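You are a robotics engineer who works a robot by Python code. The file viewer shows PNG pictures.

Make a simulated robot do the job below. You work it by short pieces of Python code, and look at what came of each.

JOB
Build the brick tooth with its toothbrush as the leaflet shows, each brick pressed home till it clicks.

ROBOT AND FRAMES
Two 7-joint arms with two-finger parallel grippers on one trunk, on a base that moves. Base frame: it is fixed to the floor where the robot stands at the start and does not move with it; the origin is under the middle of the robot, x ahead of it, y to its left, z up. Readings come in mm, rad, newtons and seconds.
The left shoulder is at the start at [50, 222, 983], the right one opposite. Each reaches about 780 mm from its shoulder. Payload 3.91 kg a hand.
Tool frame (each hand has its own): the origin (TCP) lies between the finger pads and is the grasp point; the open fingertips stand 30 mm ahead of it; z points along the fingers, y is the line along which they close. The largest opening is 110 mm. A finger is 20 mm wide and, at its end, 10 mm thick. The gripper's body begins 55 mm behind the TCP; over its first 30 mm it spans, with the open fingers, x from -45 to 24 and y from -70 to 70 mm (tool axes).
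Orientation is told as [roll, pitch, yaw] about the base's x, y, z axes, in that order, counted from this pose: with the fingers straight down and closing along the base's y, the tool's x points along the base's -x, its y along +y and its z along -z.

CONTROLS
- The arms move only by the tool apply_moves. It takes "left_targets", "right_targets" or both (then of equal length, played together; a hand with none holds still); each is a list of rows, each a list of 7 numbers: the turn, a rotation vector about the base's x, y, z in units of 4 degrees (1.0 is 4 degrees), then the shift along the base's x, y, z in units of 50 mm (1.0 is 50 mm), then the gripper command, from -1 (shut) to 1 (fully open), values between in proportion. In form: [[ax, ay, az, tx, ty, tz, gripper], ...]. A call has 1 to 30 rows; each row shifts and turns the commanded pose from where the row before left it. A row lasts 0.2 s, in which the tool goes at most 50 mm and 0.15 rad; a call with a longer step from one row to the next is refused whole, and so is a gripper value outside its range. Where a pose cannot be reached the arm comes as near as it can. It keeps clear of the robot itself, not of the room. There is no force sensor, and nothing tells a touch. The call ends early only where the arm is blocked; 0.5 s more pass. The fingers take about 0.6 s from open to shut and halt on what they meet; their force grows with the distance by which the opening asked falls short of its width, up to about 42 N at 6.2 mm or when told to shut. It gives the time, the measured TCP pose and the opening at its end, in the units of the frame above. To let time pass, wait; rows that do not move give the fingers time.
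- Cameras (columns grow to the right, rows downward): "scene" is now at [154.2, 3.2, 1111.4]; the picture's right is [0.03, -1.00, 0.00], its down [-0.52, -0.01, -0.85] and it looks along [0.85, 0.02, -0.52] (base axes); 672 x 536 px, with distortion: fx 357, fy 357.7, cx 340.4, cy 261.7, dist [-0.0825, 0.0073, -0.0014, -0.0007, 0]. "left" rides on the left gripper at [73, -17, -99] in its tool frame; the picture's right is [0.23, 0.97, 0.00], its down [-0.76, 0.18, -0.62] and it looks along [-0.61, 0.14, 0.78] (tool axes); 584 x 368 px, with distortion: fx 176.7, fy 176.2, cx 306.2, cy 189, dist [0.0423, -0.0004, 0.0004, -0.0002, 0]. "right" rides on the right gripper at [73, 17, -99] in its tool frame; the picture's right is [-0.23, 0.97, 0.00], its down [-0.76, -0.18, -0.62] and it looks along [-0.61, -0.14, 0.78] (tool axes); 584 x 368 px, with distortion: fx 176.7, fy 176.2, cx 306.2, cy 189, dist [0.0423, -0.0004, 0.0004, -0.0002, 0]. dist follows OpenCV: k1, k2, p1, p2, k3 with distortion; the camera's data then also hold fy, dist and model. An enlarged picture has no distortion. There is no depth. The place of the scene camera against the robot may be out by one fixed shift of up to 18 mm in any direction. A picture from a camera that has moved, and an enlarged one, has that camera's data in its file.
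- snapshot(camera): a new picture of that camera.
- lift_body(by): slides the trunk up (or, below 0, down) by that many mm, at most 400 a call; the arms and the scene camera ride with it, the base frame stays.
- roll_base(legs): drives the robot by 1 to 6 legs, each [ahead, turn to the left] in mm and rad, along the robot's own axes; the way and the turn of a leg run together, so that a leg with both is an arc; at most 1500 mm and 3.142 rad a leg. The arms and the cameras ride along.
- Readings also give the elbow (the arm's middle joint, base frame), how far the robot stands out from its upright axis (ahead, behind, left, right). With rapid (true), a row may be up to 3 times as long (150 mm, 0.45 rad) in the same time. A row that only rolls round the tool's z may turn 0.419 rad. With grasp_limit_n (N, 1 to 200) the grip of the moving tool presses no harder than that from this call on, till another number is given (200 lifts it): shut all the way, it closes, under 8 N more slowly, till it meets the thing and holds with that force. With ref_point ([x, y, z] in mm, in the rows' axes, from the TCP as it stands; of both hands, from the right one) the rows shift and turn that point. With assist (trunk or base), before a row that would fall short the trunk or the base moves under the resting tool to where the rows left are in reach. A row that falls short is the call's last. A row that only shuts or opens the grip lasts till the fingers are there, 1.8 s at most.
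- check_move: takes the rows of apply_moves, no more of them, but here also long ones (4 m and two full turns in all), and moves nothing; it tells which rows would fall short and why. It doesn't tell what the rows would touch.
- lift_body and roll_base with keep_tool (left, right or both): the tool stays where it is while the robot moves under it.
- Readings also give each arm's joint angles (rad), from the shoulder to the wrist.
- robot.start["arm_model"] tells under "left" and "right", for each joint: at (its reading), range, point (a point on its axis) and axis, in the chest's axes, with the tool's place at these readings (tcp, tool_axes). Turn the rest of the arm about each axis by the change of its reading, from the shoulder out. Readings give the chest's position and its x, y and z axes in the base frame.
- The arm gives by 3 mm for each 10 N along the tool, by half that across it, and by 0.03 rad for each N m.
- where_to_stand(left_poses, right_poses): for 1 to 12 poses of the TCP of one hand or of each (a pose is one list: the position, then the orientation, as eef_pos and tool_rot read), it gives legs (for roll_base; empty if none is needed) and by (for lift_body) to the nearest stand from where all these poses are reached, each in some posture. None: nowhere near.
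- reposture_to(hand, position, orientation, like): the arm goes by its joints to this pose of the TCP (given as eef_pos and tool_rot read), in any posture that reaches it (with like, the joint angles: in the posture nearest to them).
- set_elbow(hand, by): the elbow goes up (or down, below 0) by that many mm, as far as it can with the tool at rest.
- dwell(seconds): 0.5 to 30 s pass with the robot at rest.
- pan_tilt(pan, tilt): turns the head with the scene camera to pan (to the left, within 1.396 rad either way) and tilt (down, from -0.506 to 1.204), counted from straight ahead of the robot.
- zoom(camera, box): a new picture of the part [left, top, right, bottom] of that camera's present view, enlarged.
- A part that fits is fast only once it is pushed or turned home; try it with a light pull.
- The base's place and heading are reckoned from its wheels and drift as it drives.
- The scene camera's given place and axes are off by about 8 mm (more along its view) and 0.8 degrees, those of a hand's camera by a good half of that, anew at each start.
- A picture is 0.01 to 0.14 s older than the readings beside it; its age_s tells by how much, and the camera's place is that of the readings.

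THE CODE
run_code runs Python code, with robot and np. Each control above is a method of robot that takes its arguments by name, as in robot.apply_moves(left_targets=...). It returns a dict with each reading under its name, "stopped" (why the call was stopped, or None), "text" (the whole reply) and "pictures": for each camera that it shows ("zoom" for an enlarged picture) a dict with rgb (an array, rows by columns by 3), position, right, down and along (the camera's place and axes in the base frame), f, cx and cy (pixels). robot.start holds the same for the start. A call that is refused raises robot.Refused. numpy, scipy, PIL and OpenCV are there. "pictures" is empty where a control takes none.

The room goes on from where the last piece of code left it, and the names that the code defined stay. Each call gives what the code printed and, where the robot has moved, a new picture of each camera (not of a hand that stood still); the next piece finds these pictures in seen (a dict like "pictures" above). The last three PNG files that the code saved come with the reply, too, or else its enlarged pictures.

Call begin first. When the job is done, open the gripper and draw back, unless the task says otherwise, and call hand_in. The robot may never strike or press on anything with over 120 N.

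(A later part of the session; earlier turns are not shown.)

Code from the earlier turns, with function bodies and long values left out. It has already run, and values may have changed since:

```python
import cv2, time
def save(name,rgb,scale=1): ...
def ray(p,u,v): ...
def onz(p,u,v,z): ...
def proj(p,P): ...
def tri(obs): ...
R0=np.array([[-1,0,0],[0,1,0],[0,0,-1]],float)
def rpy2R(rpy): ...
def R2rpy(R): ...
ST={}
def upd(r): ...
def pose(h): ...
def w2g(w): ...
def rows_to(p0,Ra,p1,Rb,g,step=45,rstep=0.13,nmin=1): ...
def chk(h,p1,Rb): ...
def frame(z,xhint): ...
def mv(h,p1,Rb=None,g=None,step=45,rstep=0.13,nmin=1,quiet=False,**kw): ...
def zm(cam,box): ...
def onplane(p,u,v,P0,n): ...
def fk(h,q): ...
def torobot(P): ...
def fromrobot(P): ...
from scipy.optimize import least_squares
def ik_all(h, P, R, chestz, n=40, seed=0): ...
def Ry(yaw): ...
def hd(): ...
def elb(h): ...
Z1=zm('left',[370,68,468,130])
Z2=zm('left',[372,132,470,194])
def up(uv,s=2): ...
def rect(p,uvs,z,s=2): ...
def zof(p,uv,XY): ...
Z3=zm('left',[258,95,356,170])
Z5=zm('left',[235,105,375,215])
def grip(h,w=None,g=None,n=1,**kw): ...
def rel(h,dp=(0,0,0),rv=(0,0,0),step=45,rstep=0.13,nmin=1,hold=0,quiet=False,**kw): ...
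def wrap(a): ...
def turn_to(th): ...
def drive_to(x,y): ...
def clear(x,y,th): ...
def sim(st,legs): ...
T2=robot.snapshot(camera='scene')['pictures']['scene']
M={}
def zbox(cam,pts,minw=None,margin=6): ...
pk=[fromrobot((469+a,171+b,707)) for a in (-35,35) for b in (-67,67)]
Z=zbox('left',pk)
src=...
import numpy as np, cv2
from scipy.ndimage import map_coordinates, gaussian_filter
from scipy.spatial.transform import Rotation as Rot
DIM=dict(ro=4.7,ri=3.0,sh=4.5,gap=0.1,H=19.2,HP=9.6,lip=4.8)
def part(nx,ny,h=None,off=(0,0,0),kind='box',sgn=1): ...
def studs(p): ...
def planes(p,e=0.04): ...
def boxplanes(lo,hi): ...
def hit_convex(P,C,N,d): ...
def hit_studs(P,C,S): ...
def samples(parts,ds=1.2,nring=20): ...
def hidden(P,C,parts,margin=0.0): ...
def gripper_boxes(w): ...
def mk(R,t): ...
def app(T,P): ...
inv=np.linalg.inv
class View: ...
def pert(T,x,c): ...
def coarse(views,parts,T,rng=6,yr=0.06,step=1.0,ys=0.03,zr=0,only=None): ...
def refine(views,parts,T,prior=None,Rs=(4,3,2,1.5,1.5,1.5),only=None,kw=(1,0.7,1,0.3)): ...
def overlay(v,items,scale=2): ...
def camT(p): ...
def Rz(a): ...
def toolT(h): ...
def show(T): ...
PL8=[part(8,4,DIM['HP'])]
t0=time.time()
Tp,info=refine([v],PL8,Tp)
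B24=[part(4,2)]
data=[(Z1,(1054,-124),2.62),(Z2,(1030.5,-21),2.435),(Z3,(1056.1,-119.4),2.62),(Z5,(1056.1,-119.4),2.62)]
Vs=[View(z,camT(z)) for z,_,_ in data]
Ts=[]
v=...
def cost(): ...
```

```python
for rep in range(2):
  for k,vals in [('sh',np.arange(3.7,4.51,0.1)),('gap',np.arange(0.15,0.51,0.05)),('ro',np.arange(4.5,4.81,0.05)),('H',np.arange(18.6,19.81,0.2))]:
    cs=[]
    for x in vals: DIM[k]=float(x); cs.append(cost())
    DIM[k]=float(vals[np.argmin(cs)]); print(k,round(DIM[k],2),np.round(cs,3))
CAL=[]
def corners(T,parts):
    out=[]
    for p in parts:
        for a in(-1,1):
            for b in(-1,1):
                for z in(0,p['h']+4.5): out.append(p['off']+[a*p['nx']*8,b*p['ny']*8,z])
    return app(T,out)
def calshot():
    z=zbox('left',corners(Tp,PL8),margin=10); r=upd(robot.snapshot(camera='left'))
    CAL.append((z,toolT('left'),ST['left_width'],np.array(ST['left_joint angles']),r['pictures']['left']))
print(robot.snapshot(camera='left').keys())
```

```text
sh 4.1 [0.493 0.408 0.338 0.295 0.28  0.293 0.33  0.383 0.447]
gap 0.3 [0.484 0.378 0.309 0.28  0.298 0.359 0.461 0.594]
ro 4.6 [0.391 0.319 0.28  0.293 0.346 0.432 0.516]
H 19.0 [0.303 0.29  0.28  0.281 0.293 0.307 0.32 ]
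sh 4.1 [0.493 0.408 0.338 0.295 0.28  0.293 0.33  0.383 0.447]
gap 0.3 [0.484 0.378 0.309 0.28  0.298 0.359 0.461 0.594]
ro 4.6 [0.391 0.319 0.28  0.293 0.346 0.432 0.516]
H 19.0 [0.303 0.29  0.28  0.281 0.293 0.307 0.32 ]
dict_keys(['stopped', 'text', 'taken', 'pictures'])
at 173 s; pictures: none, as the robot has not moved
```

```python
DIM.update(ri=3.0,ro=4.62,sh=4.1,gap=0.3,H=19.2)
RB=Rz(hd())
def Rr(psi,rx=0,ry=0): return RB@Rot.from_rotvec([rx,ry,0]).as_matrix()@Ry(psi)
def calshot():
    z=zbox('left',corners(Tp,PL8),margin=10)
    CAL.append((z,toolT('left'),ST['left_width'],np.array(ST['left_joint angles'])))
    v=View(z,camT(z),[(toolT('left'),'grip',ST['left_width'])])
    T=coarse([v],PL8,Tp,rng=9,yr=0.03); T,i=refine([v],PL8,T); print('   ',show(T),i['n'],round(i['rms'],2),show(inv(toolT('left'))@camT(z)))
calshot()
for P,psi,rx,ry in [((450,171,800),1.57,0,0),((450,171,765),1.57,0,0),((450,160,850),1.57,0,0),((440,150,810),0.8,0,0),((440,171,810),0.0,0,0),((440,190,810),-0.6,0,0),((440,171,810),0.0,0,-0.3),((440,171,810),0.0,0.3,0),((440,171,810),0.8,-0.3,0),((440,171,800),1.57,0.3,0),((440,171,800),1.57,-0.3,0),((440,171,800),1.57,0,-0.3),((440,171,810),2.1,0,0),((450,171,800),1.57,0,0)]:
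    t=chk('left',fromrobot(P),Rr(psi,rx,ry))
    if not t.startswith('every'): print('skip',P,psi,t); continue
    mv('left',fromrobot(P),Rr(psi,rx,ry),quiet=True); calshot()
elb('left')
```

```text
[687.7     1.13  695.57   -0.002   0.002  -0.195] 1554 0.2 [ 72.47  -16.56  -99.52   -0.672   0.003   1.341]
    [685.74    1.02  696.28    0.      0.002  -0.197] 1648 0.19 [ 74.28  -18.01  -98.31   -0.673   0.002   1.343]
    [685.78    2.04  696.38    0.001   0.004  -0.196] 1606 0.19 [ 73.82  -16.78  -99.66   -0.671  -0.002   1.341]
    [687.47    1.44  696.25   -0.001   0.001  -0.196] 1658 0.2 [ 71.61  -16.85  -99.84   -0.675   0.      1.344]
    [685.76    4.21  697.01    0.003   0.003  -0.198] 1692 0.18 [ 71.75  -16.29  -98.92   -0.671  -0.002   1.344]
    [686.49    5.15  697.82    0.002  -0.002  -0.194] 1666 0.17 [  72.63   -17.28  -101.28    -0.677   -0.001    1.34 ]
    [688.92    6.63  697.48    0.002  -0.004  -0.195] 1685 0.17 [ 73.65  -15.34  -99.66   -0.674  -0.001   1.341]
    [687.25    5.03  695.95    0.003  -0.002  -0.195] 1573 0.19 [ 72.66  -16.45  -99.14   -0.675  -0.      1.343]
    [686.37    6.67  694.51    0.003   0.001  -0.193] 1388 0.18 [ 73.96  -17.49  -97.65   -0.671  -0.001   1.341]
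    [685.3     3.29  696.12    0.003   0.     -0.196] 1664 0.19 [ 72.91  -19.04  -99.78   -0.674   0.001   1.34 ]
    [685.45    0.71  696.09   -0.001   0.005  -0.197] 1583 0.17 [ 73.09  -17.21  -99.27   -0.672  -0.001   1.344]
    [685.7     1.52  696.54   -0.      0.003  -0.196] 1496 0.22 [  74.06   -17.66  -100.46    -0.669   -0.       1.342]
    [685.68    1.2   697.17    0.      0.005  -0.196] 1741 0.18 [ 74.09  -17.64  -97.9    -0.673   0.002   1.341]
    [687.49    0.95  696.55   -0.002   0.002  -0.197] 1513 0.21 [ 73.53  -18.61  -98.96   -0.672   0.002   1.342]
    [686.22    1.42  696.17    0.      0.005  -0.195] 1642 0.19 [ 73.15  -17.48  -99.37   -0.671   0.      1.339]
  elbow(robot) [284. 406. 982.] q [ 1.54  0.74 -1.52  1.76 -1.6   1.6  -0.55] chest z 987.2
at 194 s; pictures: scene, left, 238_zoom.png, 242_zoom.png, 246_zoom.png
```

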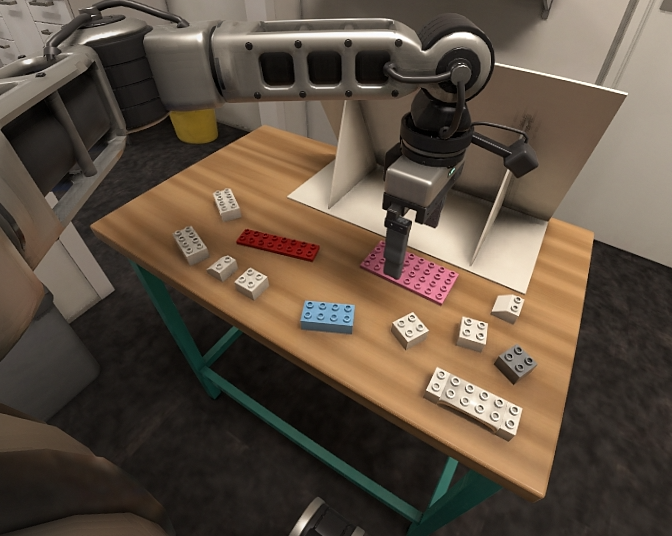

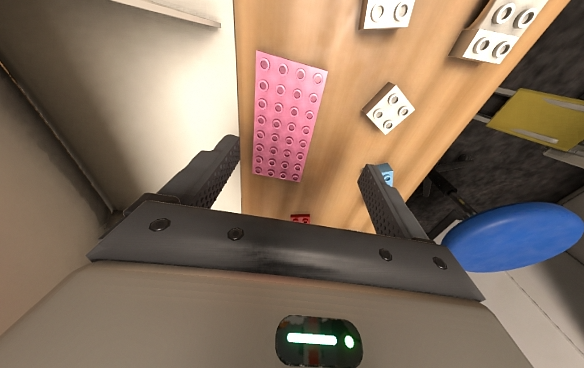

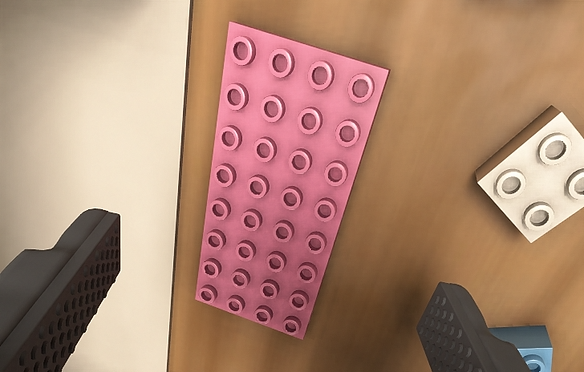

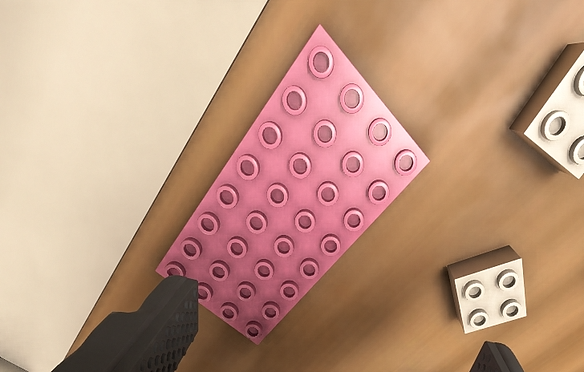

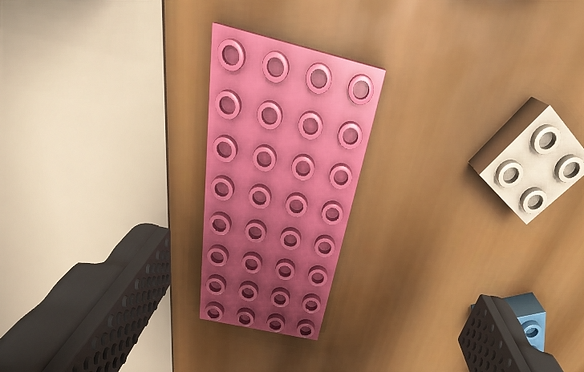

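```python
OBS=[]
for z,Tt,w,q in CAL:
    v=View(z,camT(z),[(Tt,'grip',w)])
    T=coarse([v],PL8,Tp,rng=9,yr=0.03); T,i=refine([v],PL8,T)
    OBS.append((inv(camT(z))@T,camT(z),Tt))
def se(x): return mk(Rot.from_rotvec(x[3:]).as_matrix(),x[:3])
def lg(T): return np.r_[T[:3,3],Rot.from_matrix(T[:3,:3]).as_rotvec()]
Xn=np.mean([lg(inv(Tt)@Tc) for _,Tc,Tt in OBS],0); Xn[:3]=[73,-17,-99]; Xn=se(Xn); print(Xn)
def solveHE(mode):
    def tools(Tc,Tt):
        A=Tc@inv(Xn)
        return {'cam':A,'tool':Tt,'avg':A@se(0.5*lg(inv(A)@Tt))}[mode]
    def f(x):
        X=se(x[:6])@Xn; P=Tp@se(x[6:])
        return np.concatenate([lg(inv(P)@tools(Tc,Tt)@X@Tcp)*[1,1,1,300,300,300] for Tcp,Tc,Tt in OBS])
    s=least_squares(f,np.zeros(12)); r=s.fun.reshape(-1,6)
    X=se(s.x[:6])@Xn
    print(mode,'X',show(X),'dX',s.x[:6].round(4),'plate',show(Tp@se(s.x[6:])),'res',r.std(0).round(2),'sd',np.sqrt(np.diag(inv(s.jac.T@s.jac)))[:6]*s.fun.std())
    return X,Tp@se(s.x[6:])
for m in('cam','tool','avg'): X,Tp2=solveHE(m)
```

```text
[[  0.227  -0.762  -0.607  73.   ]
 [  0.974   0.177   0.142 -17.   ]
 [ -0.     -0.623   0.782 -99.   ]
 [  0.      0.      0.      1.   ]]
cam X [ 71.79  -14.37  -98.83   -0.676  -0.002   1.343] dX [-1.589  2.484 -0.09   0.001 -0.004  0.001] plate [688.62    3.34  696.53   -0.001  -0.     -0.196] res [0.69 0.49 0.7  0.19 0.4  0.36] sd [0.197 0.199 0.713 0.001 0.001 0.002]
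tool X [ 72.59  -14.02  -98.13   -0.678  -0.001   1.347] dX [-0.989  2.593  0.504 -0.    -0.005  0.005] plate [688.5     4.07  695.57   -0.001  -0.003  -0.201] res [0.5  0.65 0.93 0.52 0.39 0.28] sd [0.228 0.23  0.823 0.001 0.001 0.003]
avg X [ 72.19  -14.19  -98.47   -0.677  -0.001   1.345] dX [-1.289  2.538  0.215  0.    -0.004  0.003] plate [688.56    3.71  696.04   -0.001  -0.002  -0.199] res [0.42 0.46 0.66 0.32 0.33 0.22] sd [0.167 0.168 0.602 0.001 0.001 0.002]
at 194 s; pictures: none, as the robot has not moved
```

```python
XL=X; TS=Tp2.copy(); TS[:3,:3]=Rz(Rot.from_matrix(TS[:3,:3]).as_euler('xyz')[2]); STR=list(PL8)
def toolest(z,h='left'):
    A=camT(z)@inv(Xn); return A@se(0.5*lg(inv(A)@toolT(h)))
def vis_tool():
    z=zbox('left',corners(TS,STR),margin=6); Tt=toolest(z)
    v=View(z,Tt@XL,[(Tt,'grip',ST['left_width'])])
    T=coarse([v],STR,TS,rng=3,yr=0.0); T,i=refine([v],STR,T)
    return TS@inv(T)@Tt,Tt
def inS(Tt):
    E=inv(TS)@Tt; return np.r_[E[:3,3].round(2),(1000*Rot.from_matrix(E[:3,:3]@R0.T).as_rotvec()).round(1)]
mv('left',app(TS,[0,0,75]),TS[:3,:3]@R0)
a,b=vis_tool(); print(inS(a),inS(b))
a,b=vis_tool(); print(inS(a),inS(b))
for d in [(0,0,0),(0.5,0,0),(0.5,0,0),(1,0,0),(-0.5,0,0),(-0.5,0,0),(-1,0,0),(0,0.5,0),(0,0.5,0),(0,1,0),(0,-0.5,0),(0,-0.5,0),(0,-1,0),(0,0,-4),(0,0,-4),(0,0,-4),(0,0,12)]:
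    rel('left',TS[:3,:3]@np.array(d,float),quiet=True); a,b=vis_tool(); print(d,inS(a),inS(b))
```

```text
left at [689.1   2.1 770.8] err [ 0.5 -1.6 -0.2] rot err [ 0.004  0.    -0.001] w 100.4 t 194.3
[ 1.1  -0.37 74.9   3.1   3.6  -1.  ] [ 0.69 -1.23 75.05  3.7   1.   -1.1 ]
[ 1.09 -0.37 74.9   3.1   3.5  -1.  ] [ 0.69 -1.23 75.05  3.7   1.   -1.1 ]
(0, 0, 0) [ 1.17 -0.32 74.78  1.6   3.3  -1.  ] [ 0.87 -1.14 75.05  2.1   0.9  -1.1 ]
(0.5, 0, 0) [ 1.17 -0.34 74.92  1.5   3.4  -0.8 ] [ 0.86 -1.11 75.14  1.9   0.9  -1.  ]
(0.5, 0, 0) [ 1.19 -0.32 74.97  1.3   3.2  -0.7 ] [ 0.92 -1.15 75.24  1.8   0.9  -1.  ]
(1, 0, 0) [ 1.25 -0.33 76.    1.6   3.4  -0.6 ] [ 1.09  0.11 76.36  2.4   0.8  -0.3 ]
(-0.5, 0, 0) [ 1.26 -0.33 76.08  1.4   3.4  -0.6 ] [ 1.09  0.11 76.46  2.4   0.9  -0.3 ]
(-0.5, 0, 0) [ 1.27 -0.36 76.07  1.5   3.5  -0.5 ] [ 1.09  0.11 76.46  2.3   0.9  -0.3 ]
(-1, 0, 0) [-0.05 -0.19 75.97  1.8   3.2  -0.5 ] [-0.1   0.14 75.66  2.3   1.5  -0.2 ]
(0, 0.5, 0) [-0.15 -0.09 75.97  1.5   3.1  -0.7 ] [-0.1   0.14 75.66  2.3   1.5  -0.2 ]
(0, 0.5, 0) [-0.16 -0.1  75.96  1.6   3.2  -0.7 ] [-0.1   0.14 75.66  2.3   1.5  -0.3 ]
(0, 1, 0) [ 0.39  1.64 76.1   1.2   3.5  -0.9 ] [-0.12  1.8  76.51  1.3   0.6  -0.3 ]
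(0, -0.5, 0) [ 0.46  1.65 76.    1.5   3.3  -0.8 ] [-0.06  1.79 76.46  1.6   0.6  -0.2 ]
(0, -0.5, 0) [ 1.25  0.77 75.95  1.8   3.5  -0.2 ] [ 0.11  0.71 76.71  2.5   0.9  -1.4 ]
(0, -1, 0) [ 0.44 -0.99 75.01  1.5   3.3  -0.5 ] [-0.12 -0.85 74.59  2.6   1.2  -0.8 ]
(0, 0, -4) [ 0.35 -0.62 71.24  1.5   3.5  -0.5 ] [-0.68 -0.84 71.09  3.4   1.1  -0.8 ]
(0, 0, -4) [ 0.92 -0.11 67.05  2.2   3.4  -0.8 ] [ 0.81  0.49 66.72  2.1   1.3  -0.3 ]
(0, 0, -4) [ 0.54 -0.3  63.32  1.6   2.9  -0.7 ] [-0.19 -0.46 64.04  1.7   0.3  -0.  ]
(0, 0, 12) [ 0.56 -0.19 75.05  0.7   2.6  -0.7 ] [-0.31 -0.29 75.12  2.    1.4  -0.9 ]
at 202 s; pictures: scene, left, 297_zoom.png, 300_zoom.png, 303_zoom.png
```

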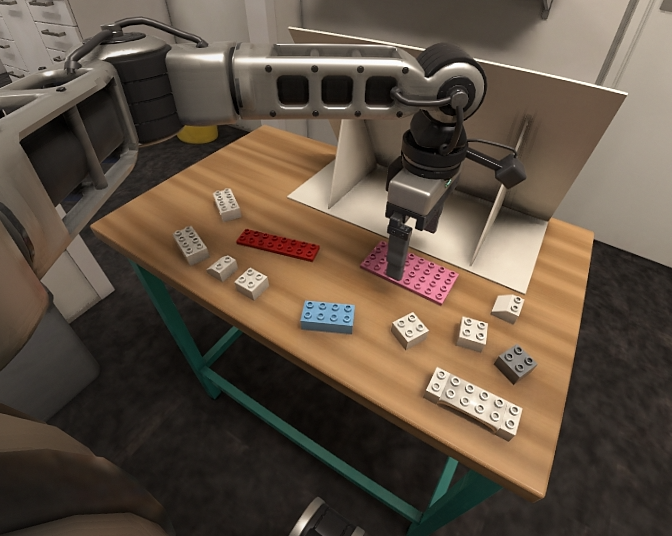

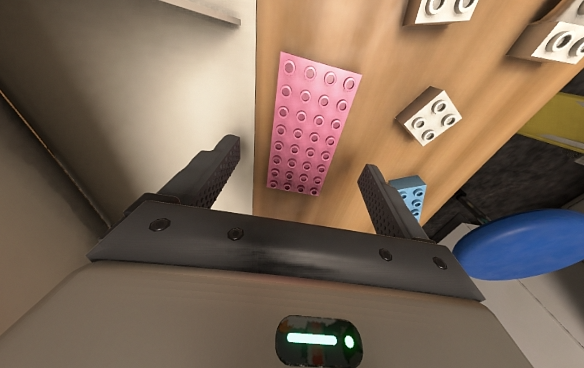

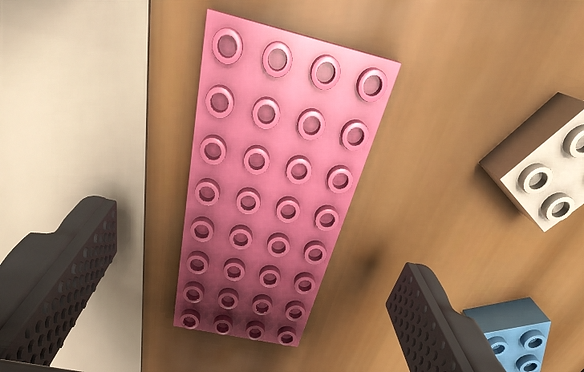

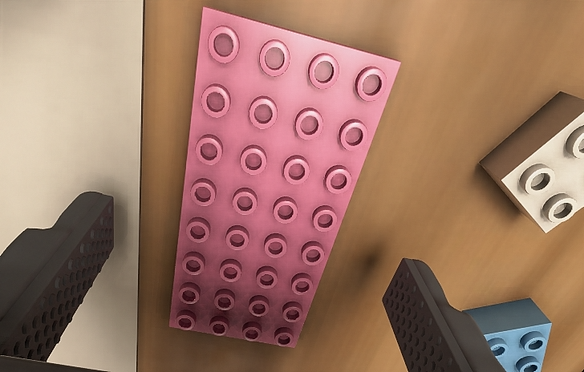

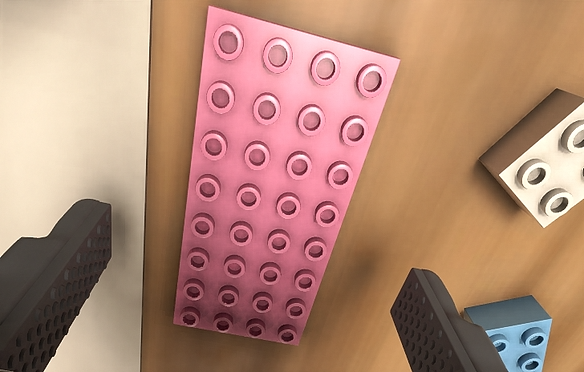

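```python
ZT=float(TS[2,3]); print('table',ZT)
def shot(pts,margin=6,minw=None):
    z=zbox('left',pts,margin=margin,minw=minw); return z
def mkview(z,Tt,extra=()): return View(z,Tt@XL,[(Tt,'grip',ST['left_width'])]+list(extra))
def locate(parts,T0,rng=8,yr=0.12,name='a.png'):
    z=shot(corners(T0,parts),margin=12); Tt=toolest(z); v=mkview(z,Tt)
    T=coarse([v],parts,T0,rng=rng,yr=yr); T=coarse([v],parts,T,rng=1,step=0.5,yr=0.015,ys=0.015)
    T,i=refine([v],parts,T,prior=[5,5,1.5,0.004,0.004,0.1],Rs=(6,4,3,2,1.5,1.5))
    print('found',show(T),'n',i['n'],'rms',round(i['rms'],2))
    if name: save(name,overlay(v,[(T,parts,(0,200,0))],2),0.7)
    return T
def yawof(T): return float(np.arctan2(T[1,0],T[0,0]))
def guess(uvs,z):
    P=np.array([onz(T2,*up(uv,1.5),z) for uv in uvs]); d=P[1]-P[0]; return np.arctan2(d[1],d[0])
G={}
for nm,uvs in dict(b22=[(530,508),(556,490)],c22=[(615,491),(634,493)],gray=[(671,521),(686,534)],a22=[(307,455),(321,458)],blue=[(405,493),(459,492)],arch=[(582,568),(677,606)],red=[(300,392),(400,403)],w1=[(256,322),(271,345)],w2=[(205,390),(222,417)],slope1=[(679,450),(683,437)]).items():
    if nm=='b22': uvs=[(530,490),(544,481)]
    a=guess(uvs,720); G[nm]=a; print(nm,round(wrap(a-hd()),2))
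HIGH=800
def goto_above(T,z=None,back=0):
    z=z or HIGH
    return mv('left',[*(app(T,[-back,0,0])[:2]),z],Ry(yawof(T)),quiet=True)
B22=[part(2,2)]
def normyaw(a,per,center):  # representative nearest to center (robot frame)
    r=a-hd(); r=center+(r-center+per/2)%per-per/2; return r+hd()
Tb=mk(Rz(normyaw(G['b22'],np.pi/2,1.1)),[M['b22'][0]+3,M['b22'][1]-6,ZT]); print(yawof(Tb)-hd())
grip('left',w=60)
mv('left',[*pose('left')[0][:2],HIGH],quiet=True)
goto_above(Tb); elb('left')
Tb=locate(B22,Tb)
```

```text
table 696.0390583085648
b22 -0.5
c22 -1.26
gray -1.99
a22 -1.35
blue -1.1
arch -1.55
red -1.26
w1 -2.04
w2 -1.97
slope1 0.01
1.0735392429908872
grip 59.6 [688.4, 3.1, 771.0] None
  elbow(robot) [289. 403. 980.] q [ 1.53  0.73 -1.52  2.05 -1.59  1.6  -0.74] chest z 988.1
found [661.65  108.49  700.14    0.     -0.001  -0.671] n 314 rms 0.21
at 205 s; pictures: scene, left, a.png
```

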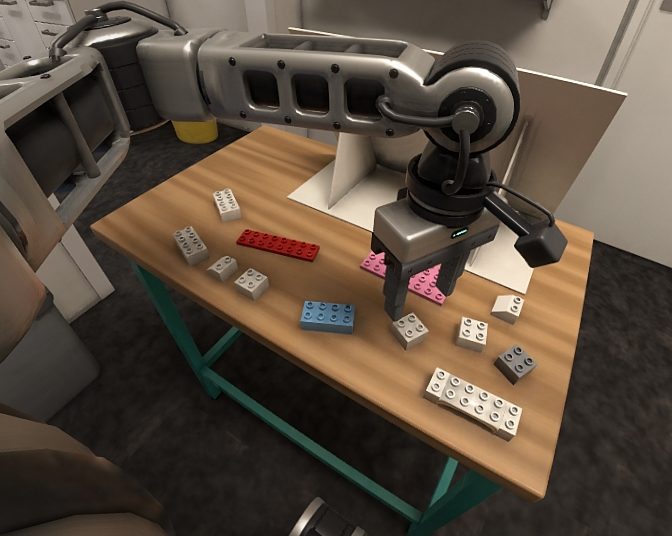

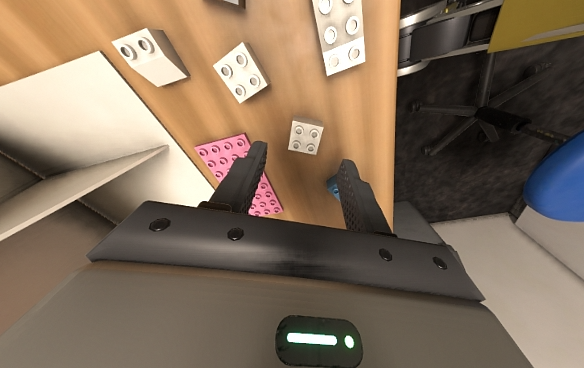

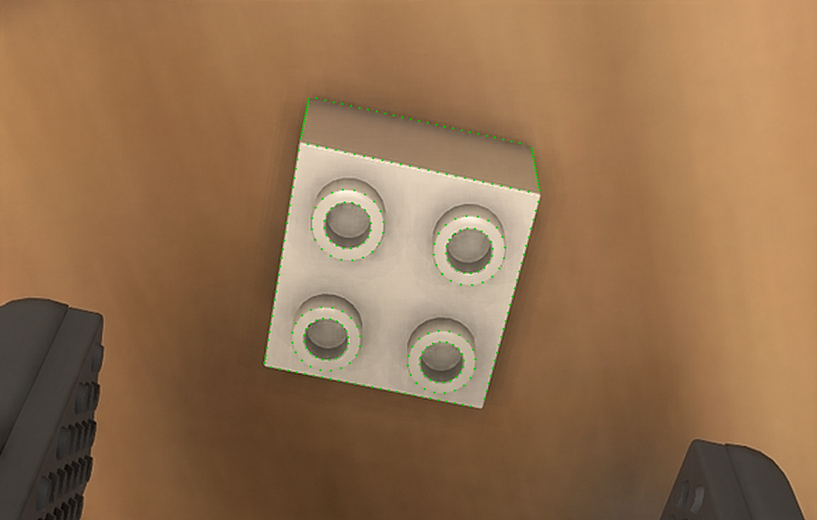

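```python
zs=zbox('scene',corners(TS,PL8),margin=4); save('a.png',zs['rgb'],1.8)
print(zs['f'])
zs2=zbox('scene',[M['red']+[a,b,0] for a in(-65,65) for b in(-25,25)],margin=4); save('b.png',zs2['rgb'],1.8)
```

```text
2093.0
at 205 s; pictures: a.png, b.png
```

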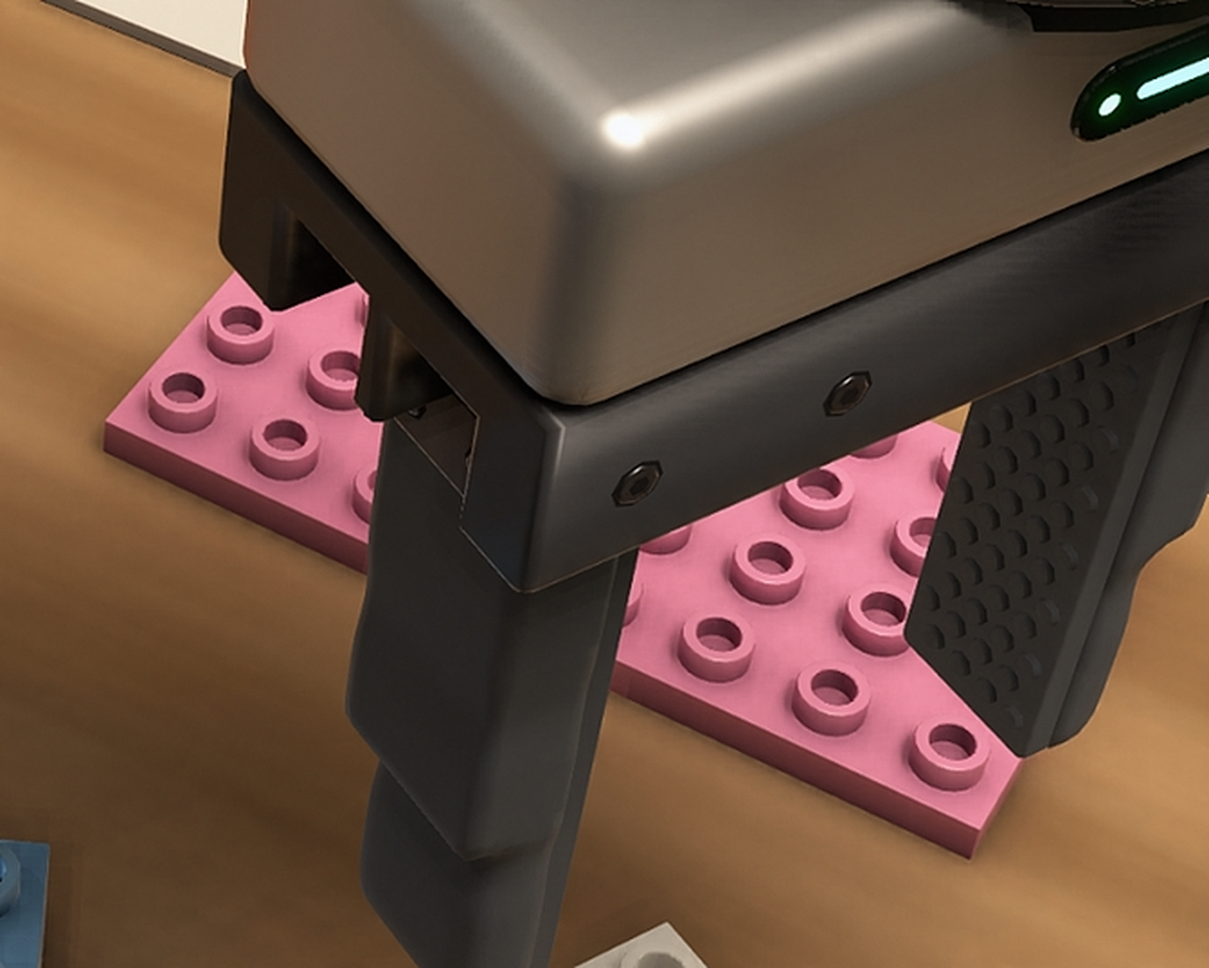

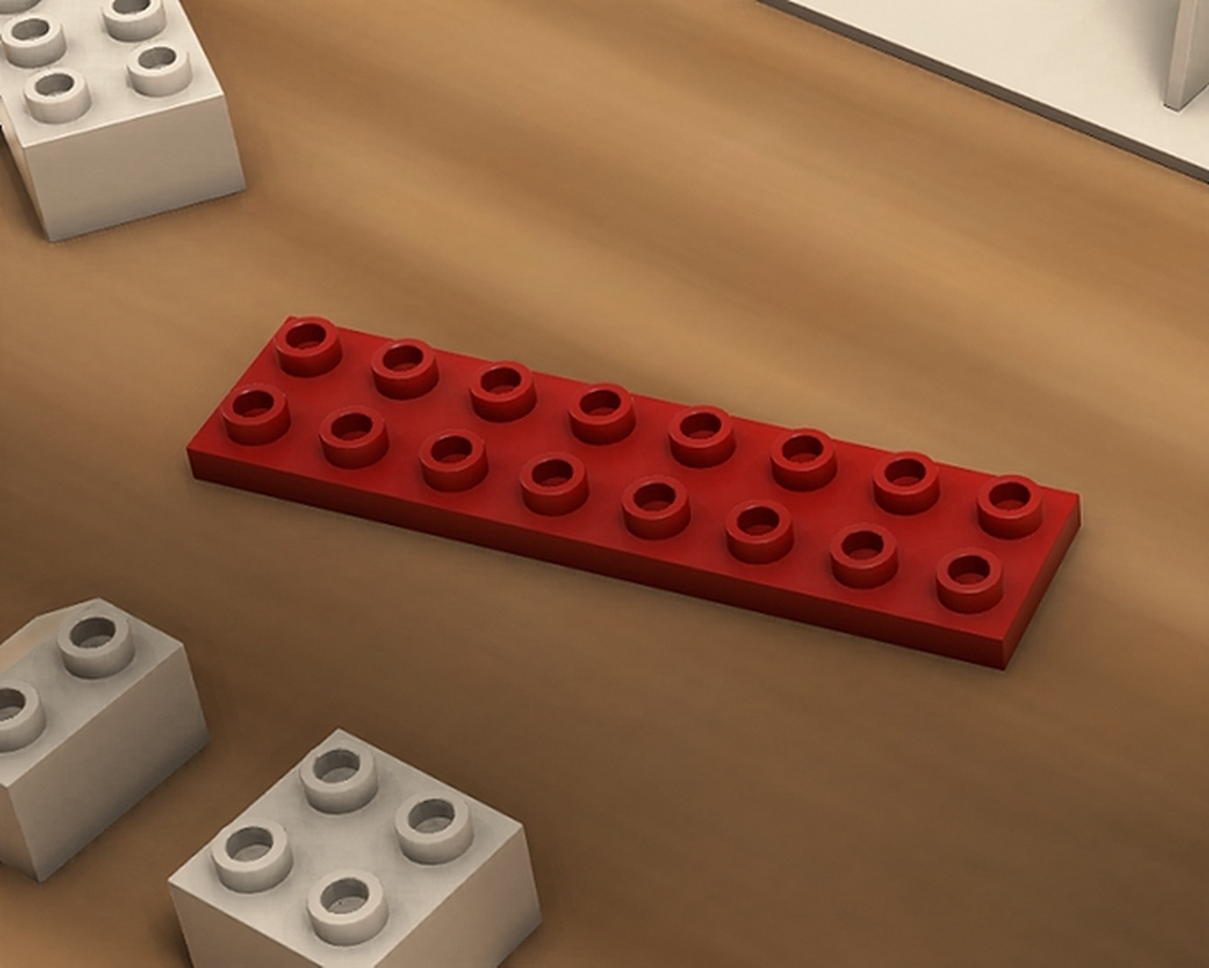

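```python
vs=View(zs2,camT(zs2))
Tr=mk(Rz(G['red']+np.pi),[*M['red'][:2],700]); RED=[part(8,2,6.4)]
Tr=coarse([vs],RED,Tr,rng=14,step=1.5,yr=0.06); Tr,i=refine([vs],RED,Tr,Rs=(8,6,4,3,2)); print(show(Tr),i['rms'])
for hp in (5.8,6.0,6.2,6.4,6.6,6.8):
    T,i=refine([vs],[part(8,2,hp)],Tr,Rs=(3,3),kw=(1,0.7,1,1)); print(hp,round(i['rms'],3),show(T))
for sh in (3.8,4.0,4.2,4.4,4.6):
    DIM['sh']=sh; T,i=refine([vs],[part(8,2,6.4)],Tr,Rs=(3,3),kw=(1,0.7,1,1)); print('sh',sh,round(i['rms'],3))
DIM['sh']=4.1
save('a.png',overlay(vs,[(Tr,RED,(0,255,0))]))
```

```text
[883.69   41.02  708.5     0.013  -0.005   0.09 ] 0.26283729936715866
5.8 0.309 [882.92   42.04  710.21    0.013  -0.001   0.087]
6.0 0.251 [883.31   41.52  709.45    0.013  -0.003   0.089]
6.2 0.262 [883.75   40.93  708.62    0.013  -0.006   0.091]
6.4 0.33 [884.09   40.47  707.93    0.013  -0.008   0.093]
6.6 0.394 [884.3    40.21  707.44    0.012  -0.009   0.094]
6.8 0.431 [884.37   40.12  707.14    0.012  -0.009   0.094]
sh 3.8 0.423
sh 4.0 0.349
sh 4.2 0.331
sh 4.4 0.396
sh 4.6 0.514
at 205 s; pictures: a.png
```

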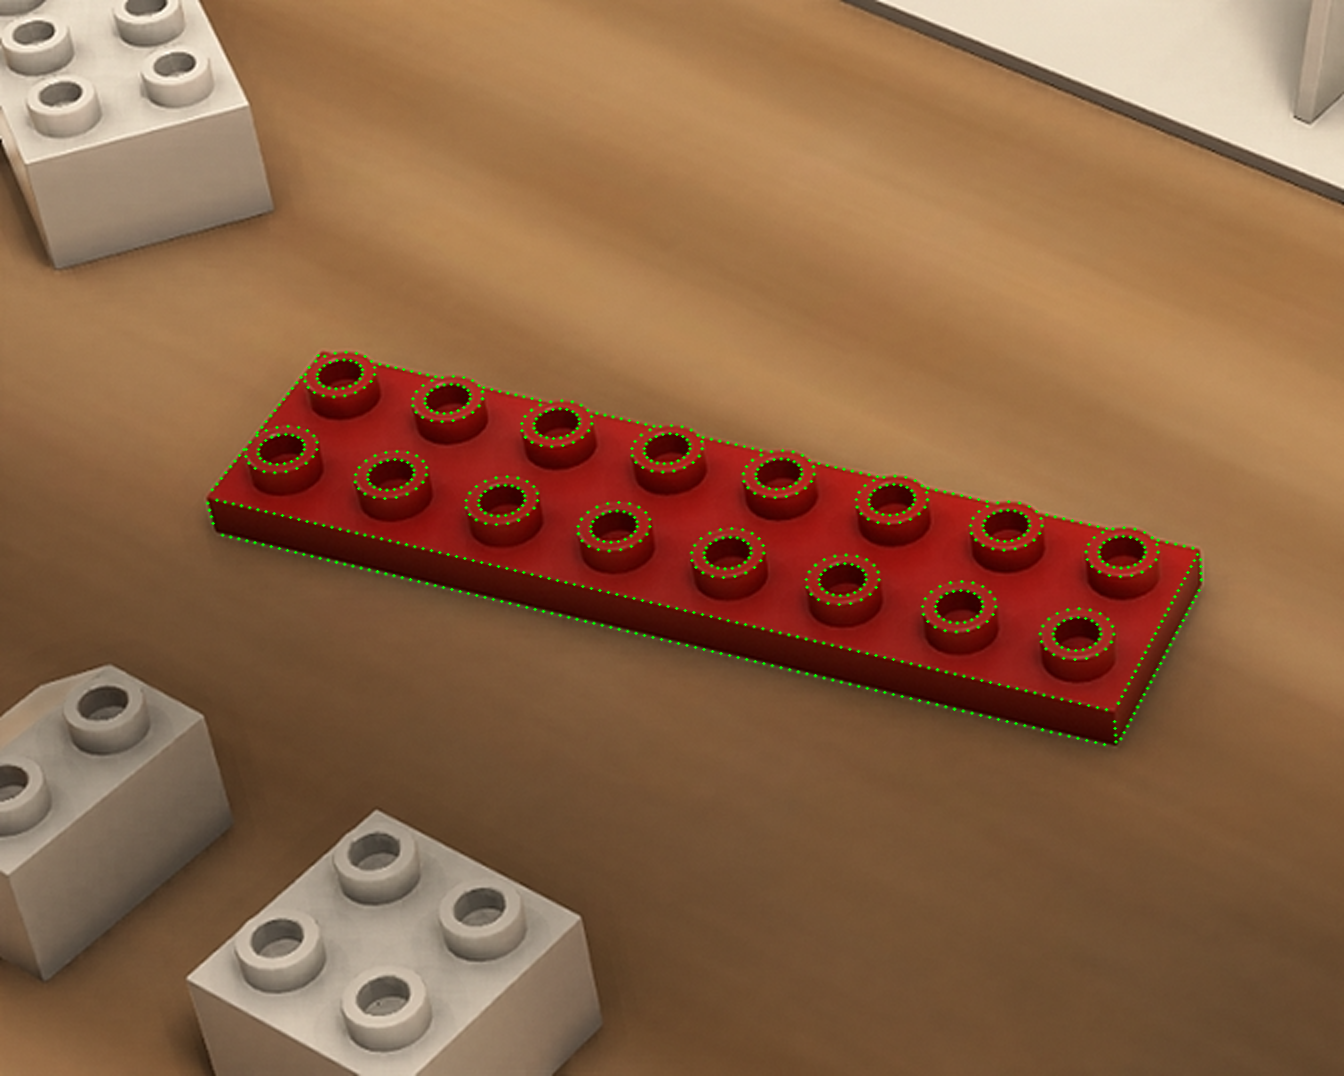

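```python
DIM['HP']=6.4; PL8=[part(8,4,6.4)]; STR=list(PL8); TS[2,3]+=3.2; ZT=699.5
def go(Tt,step=45,quiet=True,**kw):
    # move the left tool to Tt using the best estimate of where it is
    p0,Ra=pose('left'); dp=Tt[:3,3]-p0; rv=Rot.from_matrix(Tt[:3,:3]@Ra.T).as_rotvec()
    return rel('left',dp,rv,step=step,quiet=quiet,**kw)
def tool_for(Tb,dx=0,tip=8.0):
    return mk(Rz(yawof(Tb))@R0,[*app(Tb,[dx,0,0])[:2],ZT+30+tip])
def servo_to_brick(parts,Tb,dx=0,tip=8.0,name=None):
    # from ~20 mm above: look again and go down by the camera's measure
    z=shot(corners(Tb,parts),margin=10); Tt=toolest(z); v=mkview(z,Tt)
    T=coarse([v],parts,Tb,rng=3,yr=0.015,ys=0.015); T,i=refine([v],parts,T,prior=[5,5,1.5,0.004,0.004,0.1],Rs=(6,4,3,2,1.5,1.5))
    goal=T@mk(R0,[dx,0,30+tip]); goal[:3,:3]=Rz(yawof(T))@R0
    d=goal[:3,3]-Tt[:3,3]; rv=Rot.from_matrix(goal[:3,:3]@Tt[:3,:3].T).as_rotvec()
    print('brick',show(T),'rms',round(i['rms'],2),'to go',d.round(2),rv.round(4))
    if name: save(name,overlay(v,[(T,parts,(0,200,0))],2),0.7)
    return T,d,rv
def inhand(parts,B0,name='b.png'):
    Tt=toolT('left'); z=shot(corners(Tt@B0,parts),margin=8); v=mkview(z,Tt)
    T=coarse([v],parts,Tt@B0,rng=2,step=0.5,yr=0,zr=1); T,i=refine([v],parts,T,Rs=(6,4,3,2,1.5,1.5))
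    B=inv(Tt)@T; print('in hand',B[:3,3].round(2),(1000*Rot.from_matrix(B[:3,:3]@R0.T).as_rotvec()).round(1),'n',i['n'],'rms',round(i['rms'],2),'sd',i['sd'].round(3))
    if name: save(name,overlay(v,[(T,parts,(0,200,0))],2),0.7)
    return B
def pick(parts,Tb,dx=0,tip=8.0,up=45,force=200):
    T1=tool_for(Tb,dx,tip); T1[2,3]+=24; go(T1,step=30)
    T,d,rv=servo_to_brick(parts,Tb,dx,tip)
    rel('left',[d[0],d[1],0],rv,quiet=True); rel('left',[0,0,d[2]],step=12)
    T,d,rv=servo_to_brick(parts,T,dx,tip)
    if np.linalg.norm(d)>1.5: rel('left',d,rv); T,d,rv=servo_to_brick(parts,T,dx,tip)
    grip('left',g=-1,grasp_limit_n=15); grip('left',g=-1,grasp_limit_n=force,n=2)
    rel('left',[0,0,up],step=20)
    return inhand(parts,inv(mk(R0,[dx,0,30+tip])))
grip('left',w=52)
B=pick(B22,Tb)
```

```text
grip 53.4 [659.8, 109.5, 799.5] None
brick [661.51  108.68  700.5     0.     -0.001  -0.671] rms 0.22 to go [ -0.84   1.77 -23.82] [-0.002 -0.003  0.002]
left [661.1, 109.3, 737.3] [0.0, 0.003, -0.673] w 52.0
brick [661.72  108.86  699.74   -0.     -0.001  -0.671] rms 0.25 to go [ 0.75  0.13 -0.06] [-0.002 -0.003  0.003]
grip 30.9 [660.7, 109.8, 737.4] None
grip 30.5 [660.7, 109.8, 737.4] None
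left [662.0, 109.8, 783.4] [0.006, 0.0, -0.676] w 30.5
in hand [-1.3  -0.09 38.14] [ 6.4 -6.3 -2.1] n 265 rms 0.29 sd [0.162 0.07  0.252 0.006 0.005 0.005]
at 212 s; pictures: scene, left, b.png
```

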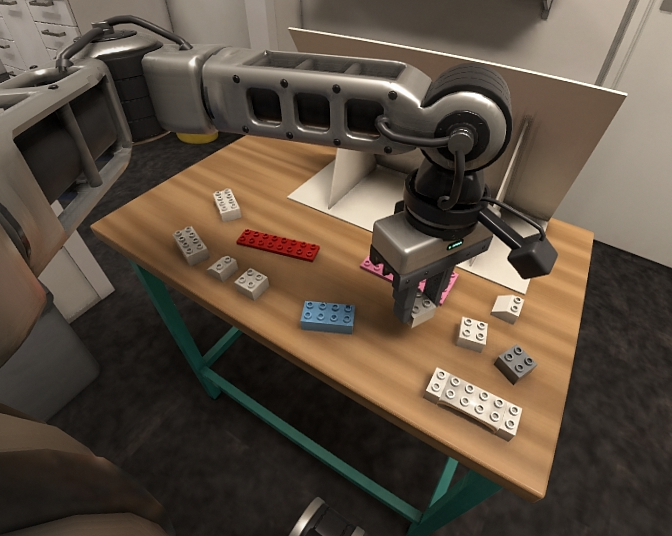

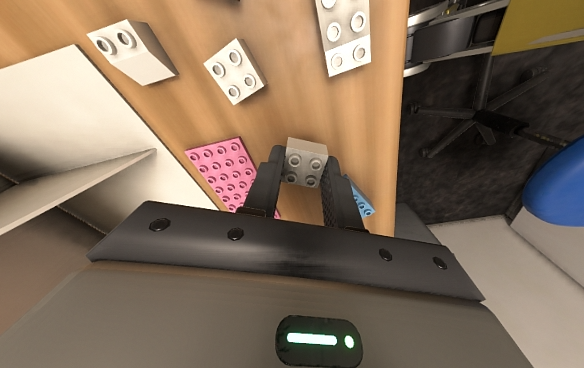

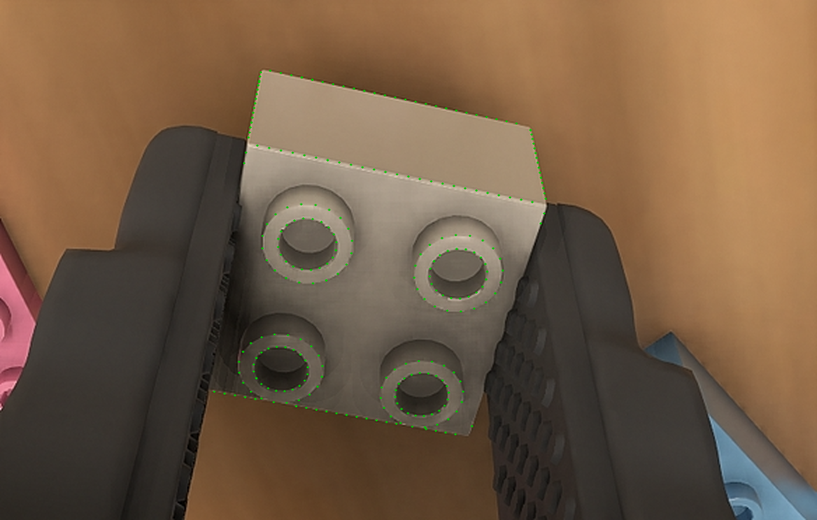

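```python
def flat(T): return mk(Rz(yawof(T)),[T[0,3],T[1,3],ZT])
def e6(E): return np.r_[E[:3,3],Rot.from_matrix(E[:3,:3]).as_rotvec()]
def fmt(e): return 'xyz %6.2f %6.2f %6.2f  mrad %5.1f %5.1f %5.1f'%(*e[:3],*(1000*e[3:]))
HC={'d':np.eye(4)}   # correction of the head camera's given place
CUR={}
def meas(seat,head=False,pic=False,held=True,quiet=False,rng=3):
    global TS
    parts,B=CUR['parts'],CUR['B']
    z1=shot(corners(TS,STR),margin=4); Tt=toolest(z1)
    z2=shot(corners(Tt@B,parts),margin=8)
    v2=mkview(z2,Tt)
    Tb,ib=refine([v2],parts,Tt@B,prior=[2,0.3,2,0.004,0.006,0.004],Rs=(8,5,3,2,1.5,1.5))
    occ=[(Tb,'parts',parts)]
    v1=mkview(z1,Tt,occ); v2=mkview(z2,Tt,occ)
    T=coarse([v1],STR,TS,rng=rng,yr=0.0,step=1.0 if rng<4 else 1.5)
    T,i=refine([v1],STR,T,Rs=(3,2))
    T,i=refine([v1,v2],STR,T,Rs=(3,2,1.5,1.5))
    E=inv(T)@Tb; e=e6(E); e[:3]-=seat
    CUR.update(Bm=inv(Tt)@Tb,E=E,tool=inv(T)@Tt,T=T,v1=v1,v2=v2,Tb=Tb); TS=flat(T)
    if not quiet: print('hand ',fmt(e),'| n',i['n'],'rms %.2f %.2f'%(i['rms'],ib['rms']),'| slip',(CUR['Bm'][:3,3]-B[:3,3]).round(2),'| S',show(T)[[0,1,2,5]])
    if pic:
        save('a.png',overlay(v1,[(T,STR,(0,255,0))]),0.8)
    if head:
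        zh=zbox('scene',app(inv(HC['d']),np.vstack([corners(TS,STR),corners(Tb,parts)])),margin=3)
        vh=View(zh,HC['d']@camT(zh),[(Tt,'grip',ST['left_width']+1),(Tb,'parts',parts)])
        Th=coarse([vh],STR,T,rng=HC.get('rng',3),yr=0.0,step=1.0); Th,ih=refine([vh],STR,Th,prior=[20,20,20,0.02,0.02,0.02],Rs=(8,6,4,3,2,1.5))
        HC['d']=T@inv(Th)@HC['d']; HC['rng']=3
        vh=View(zh,HC['d']@camT(zh),[(Tt,'grip',ST['left_width']+1),(T,'parts',STR)])
        vb=mkview(z2,Tt)
        Tb2,ib2=refine([vb,vh],parts,Tb,prior=[2,2,2,0.01,0.01,0.01],Rs=(4,3,2,1.5))
        e2=e6(inv(T)@Tb2); e2[:3]-=seat
        print('both ',fmt(e2),'| n',ih['n'],ib2['n'],'rms %.2f %.2f'%(ih['rms'],ib2['rms']))
        CUR.update(e2=e2,vh=vh)
        if pic:
            vo=View(zh,vh.Tc,[(Tt,'grip',ST['left_width']+1)])
            save('b.png',overlay(vo,[(T,STR,(0,255,0))]) if pic==2 else cv2.resize(zh['rgb'],None,fx=2,fy=2,interpolation=cv2.INTER_CUBIC),0.8)
    return e
def relS(d=(0,0,0),rv=(0,0,0),**kw):
    R=TS[:3,:3]; return rel('left',R@np.array(d,float),R@np.array(rv,float),quiet=True,**kw)
def correct(e,z=None):
    # shift/turn so that the brick's error e goes to zero (height to z)
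    rv=-e[3:]; arm=CUR['E'][:3,3]-CUR['tool'][:3,3]
    d=-e[:3]-np.cross(rv,arm); d[2]=0 if z is None else z-e[2]
    return relS(d,rv,step=10)
def carry(seat,dz=25,flip=False):
    Tt=TS@mk(np.eye(3),np.array(seat)+[0,0,dz])@inv(CUR['B']); Tt[:3,:3]=TS[:3,:3]@R0
    p=pose('left')[0]; zc=max(p[2],Tt[2,3],CUR.get('zc',0))
    if zc>p[2]+1: rel('left',[0,0,zc-p[2]],quiet=True)
    pr=torobot(Tt[:3,3]); mid=fromrobot((min(pr[0],420),pr[1],zc))
    go(mk(Tt[:3,:3],mid)); go(mk(Tt[:3,:3],[*Tt[:2,3],zc]),step=30)
    if zc>Tt[2,3]+1: go(Tt,step=20)
    elb('left')
B[:3,:3]=R0; CUR.update(parts=B22,B=B)
seat=np.array([32,0,6.4])
upd(robot.pan_tilt(pan=0.4,tilt=0.8))
carry(seat,dz=22)
HC['rng']=14
e=meas(seat,head=True,pic=2)
```

```text
elbow(robot) [276. 412. 970.] q [ 1.49  0.78 -1.57  1.64 -1.62  1.52 -0.71] chest z 987.7
hand  xyz  -0.61  -1.48  22.32  mrad  -2.0  13.7  -2.8 | n 1237 rms 0.27 0.28 | slip [0.1  0.07 0.01] | S [688.52    2.9   699.56   -0.198]
both  xyz  -0.63  -1.53  22.35  mrad  -4.8  13.3  -2.5 | n 1449 389 rms 0.24 0.31
at 215 s; pictures: scene, left, a.png, b.png
```

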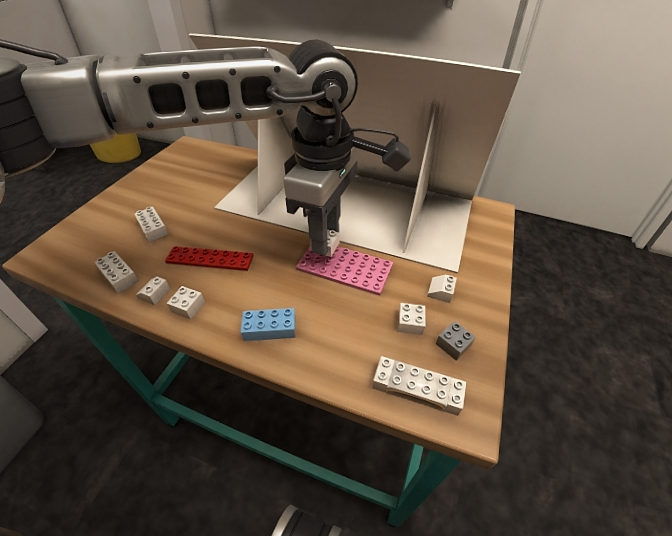

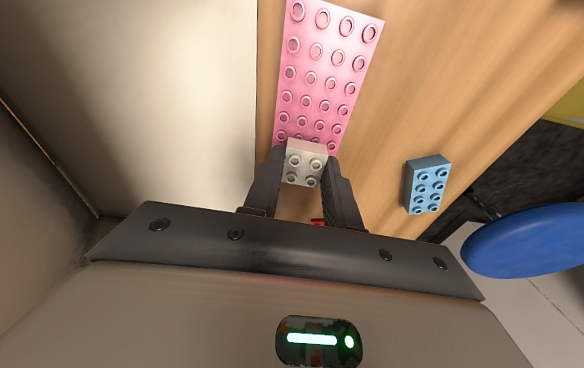

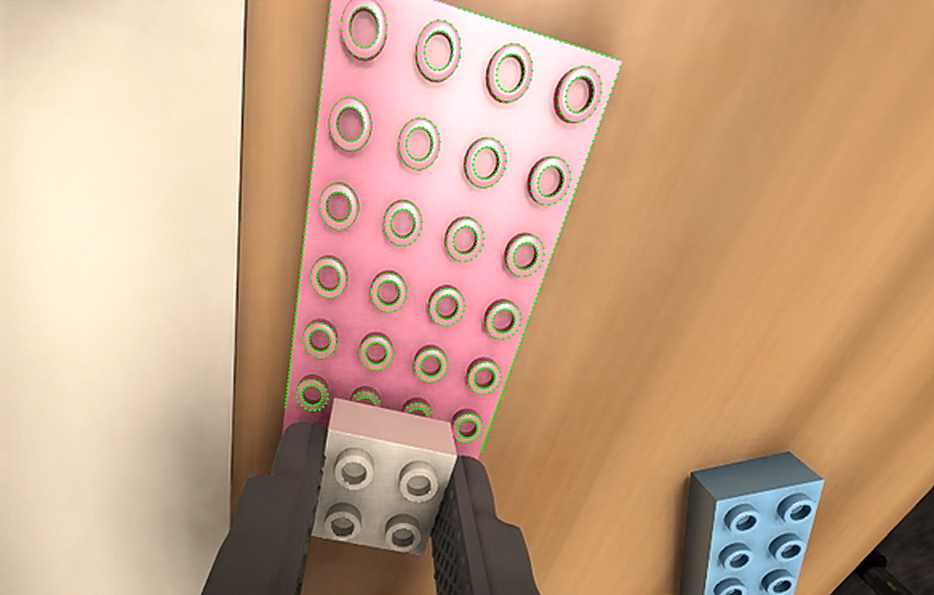

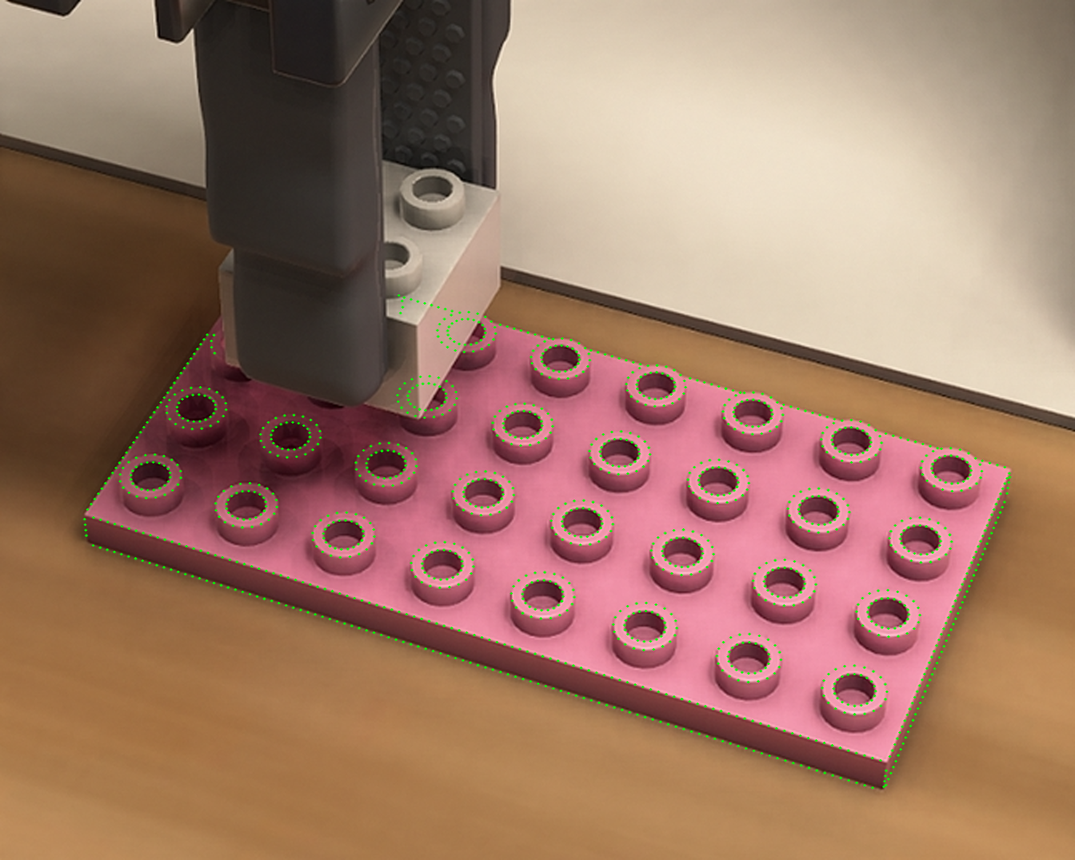

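```python
def trim(seat,z=6.5,tol=0.5,n=8):
    e=meas(seat,quiet=True)
    for k in range(n):
        half=CUR['parts'][0]['nx']*8
        lat=max(abs(e[0]),abs(e[1])+abs(e[5])*half*0.6)
        if k>0 and lat<tol and abs(e[2]-z)<1.6 and max(abs(e[3]),abs(e[4]))<0.009: break
        g=1.0 if (k==0 or lat>1.5) else 0.7
        zz=z+(0.9 if k%2 else -0.3)
        ee=e*g; ee[2]=e[2]; correct(ee,zz); e=meas(seat)
    return e
e=trim(seat)
relS((0,0,2.5-e[2])); e=meas(seat,head=True,pic=1)
```

```text
hand  xyz   0.85   0.55   4.74  mrad   1.5   1.4   2.4 | n 1108 rms 0.28 0.27 | slip [ 0.15  0.05 -0.05] | S [688.03    3.54  699.6    -0.197]
hand  xyz  -0.37   0.46   7.83  mrad   1.3   1.6   2.5 | n 1123 rms 0.28 0.27 | slip [ 0.11  0.07 -0.01] | S [687.51    3.89  699.57   -0.198]
hand  xyz  -0.09  -0.01   3.28  mrad   1.6   0.9   0.6 | n 1102 rms 0.28 0.27 | slip [ 0.12  0.07 -0.03] | S [689.16    3.69  699.68   -0.197]
both  xyz  -0.05  -0.04   3.29  mrad  -0.3  -1.4   0.7 | n 1269 398 rms 0.24 0.31
at 217 s; pictures: scene, left, a.png, b.png
```

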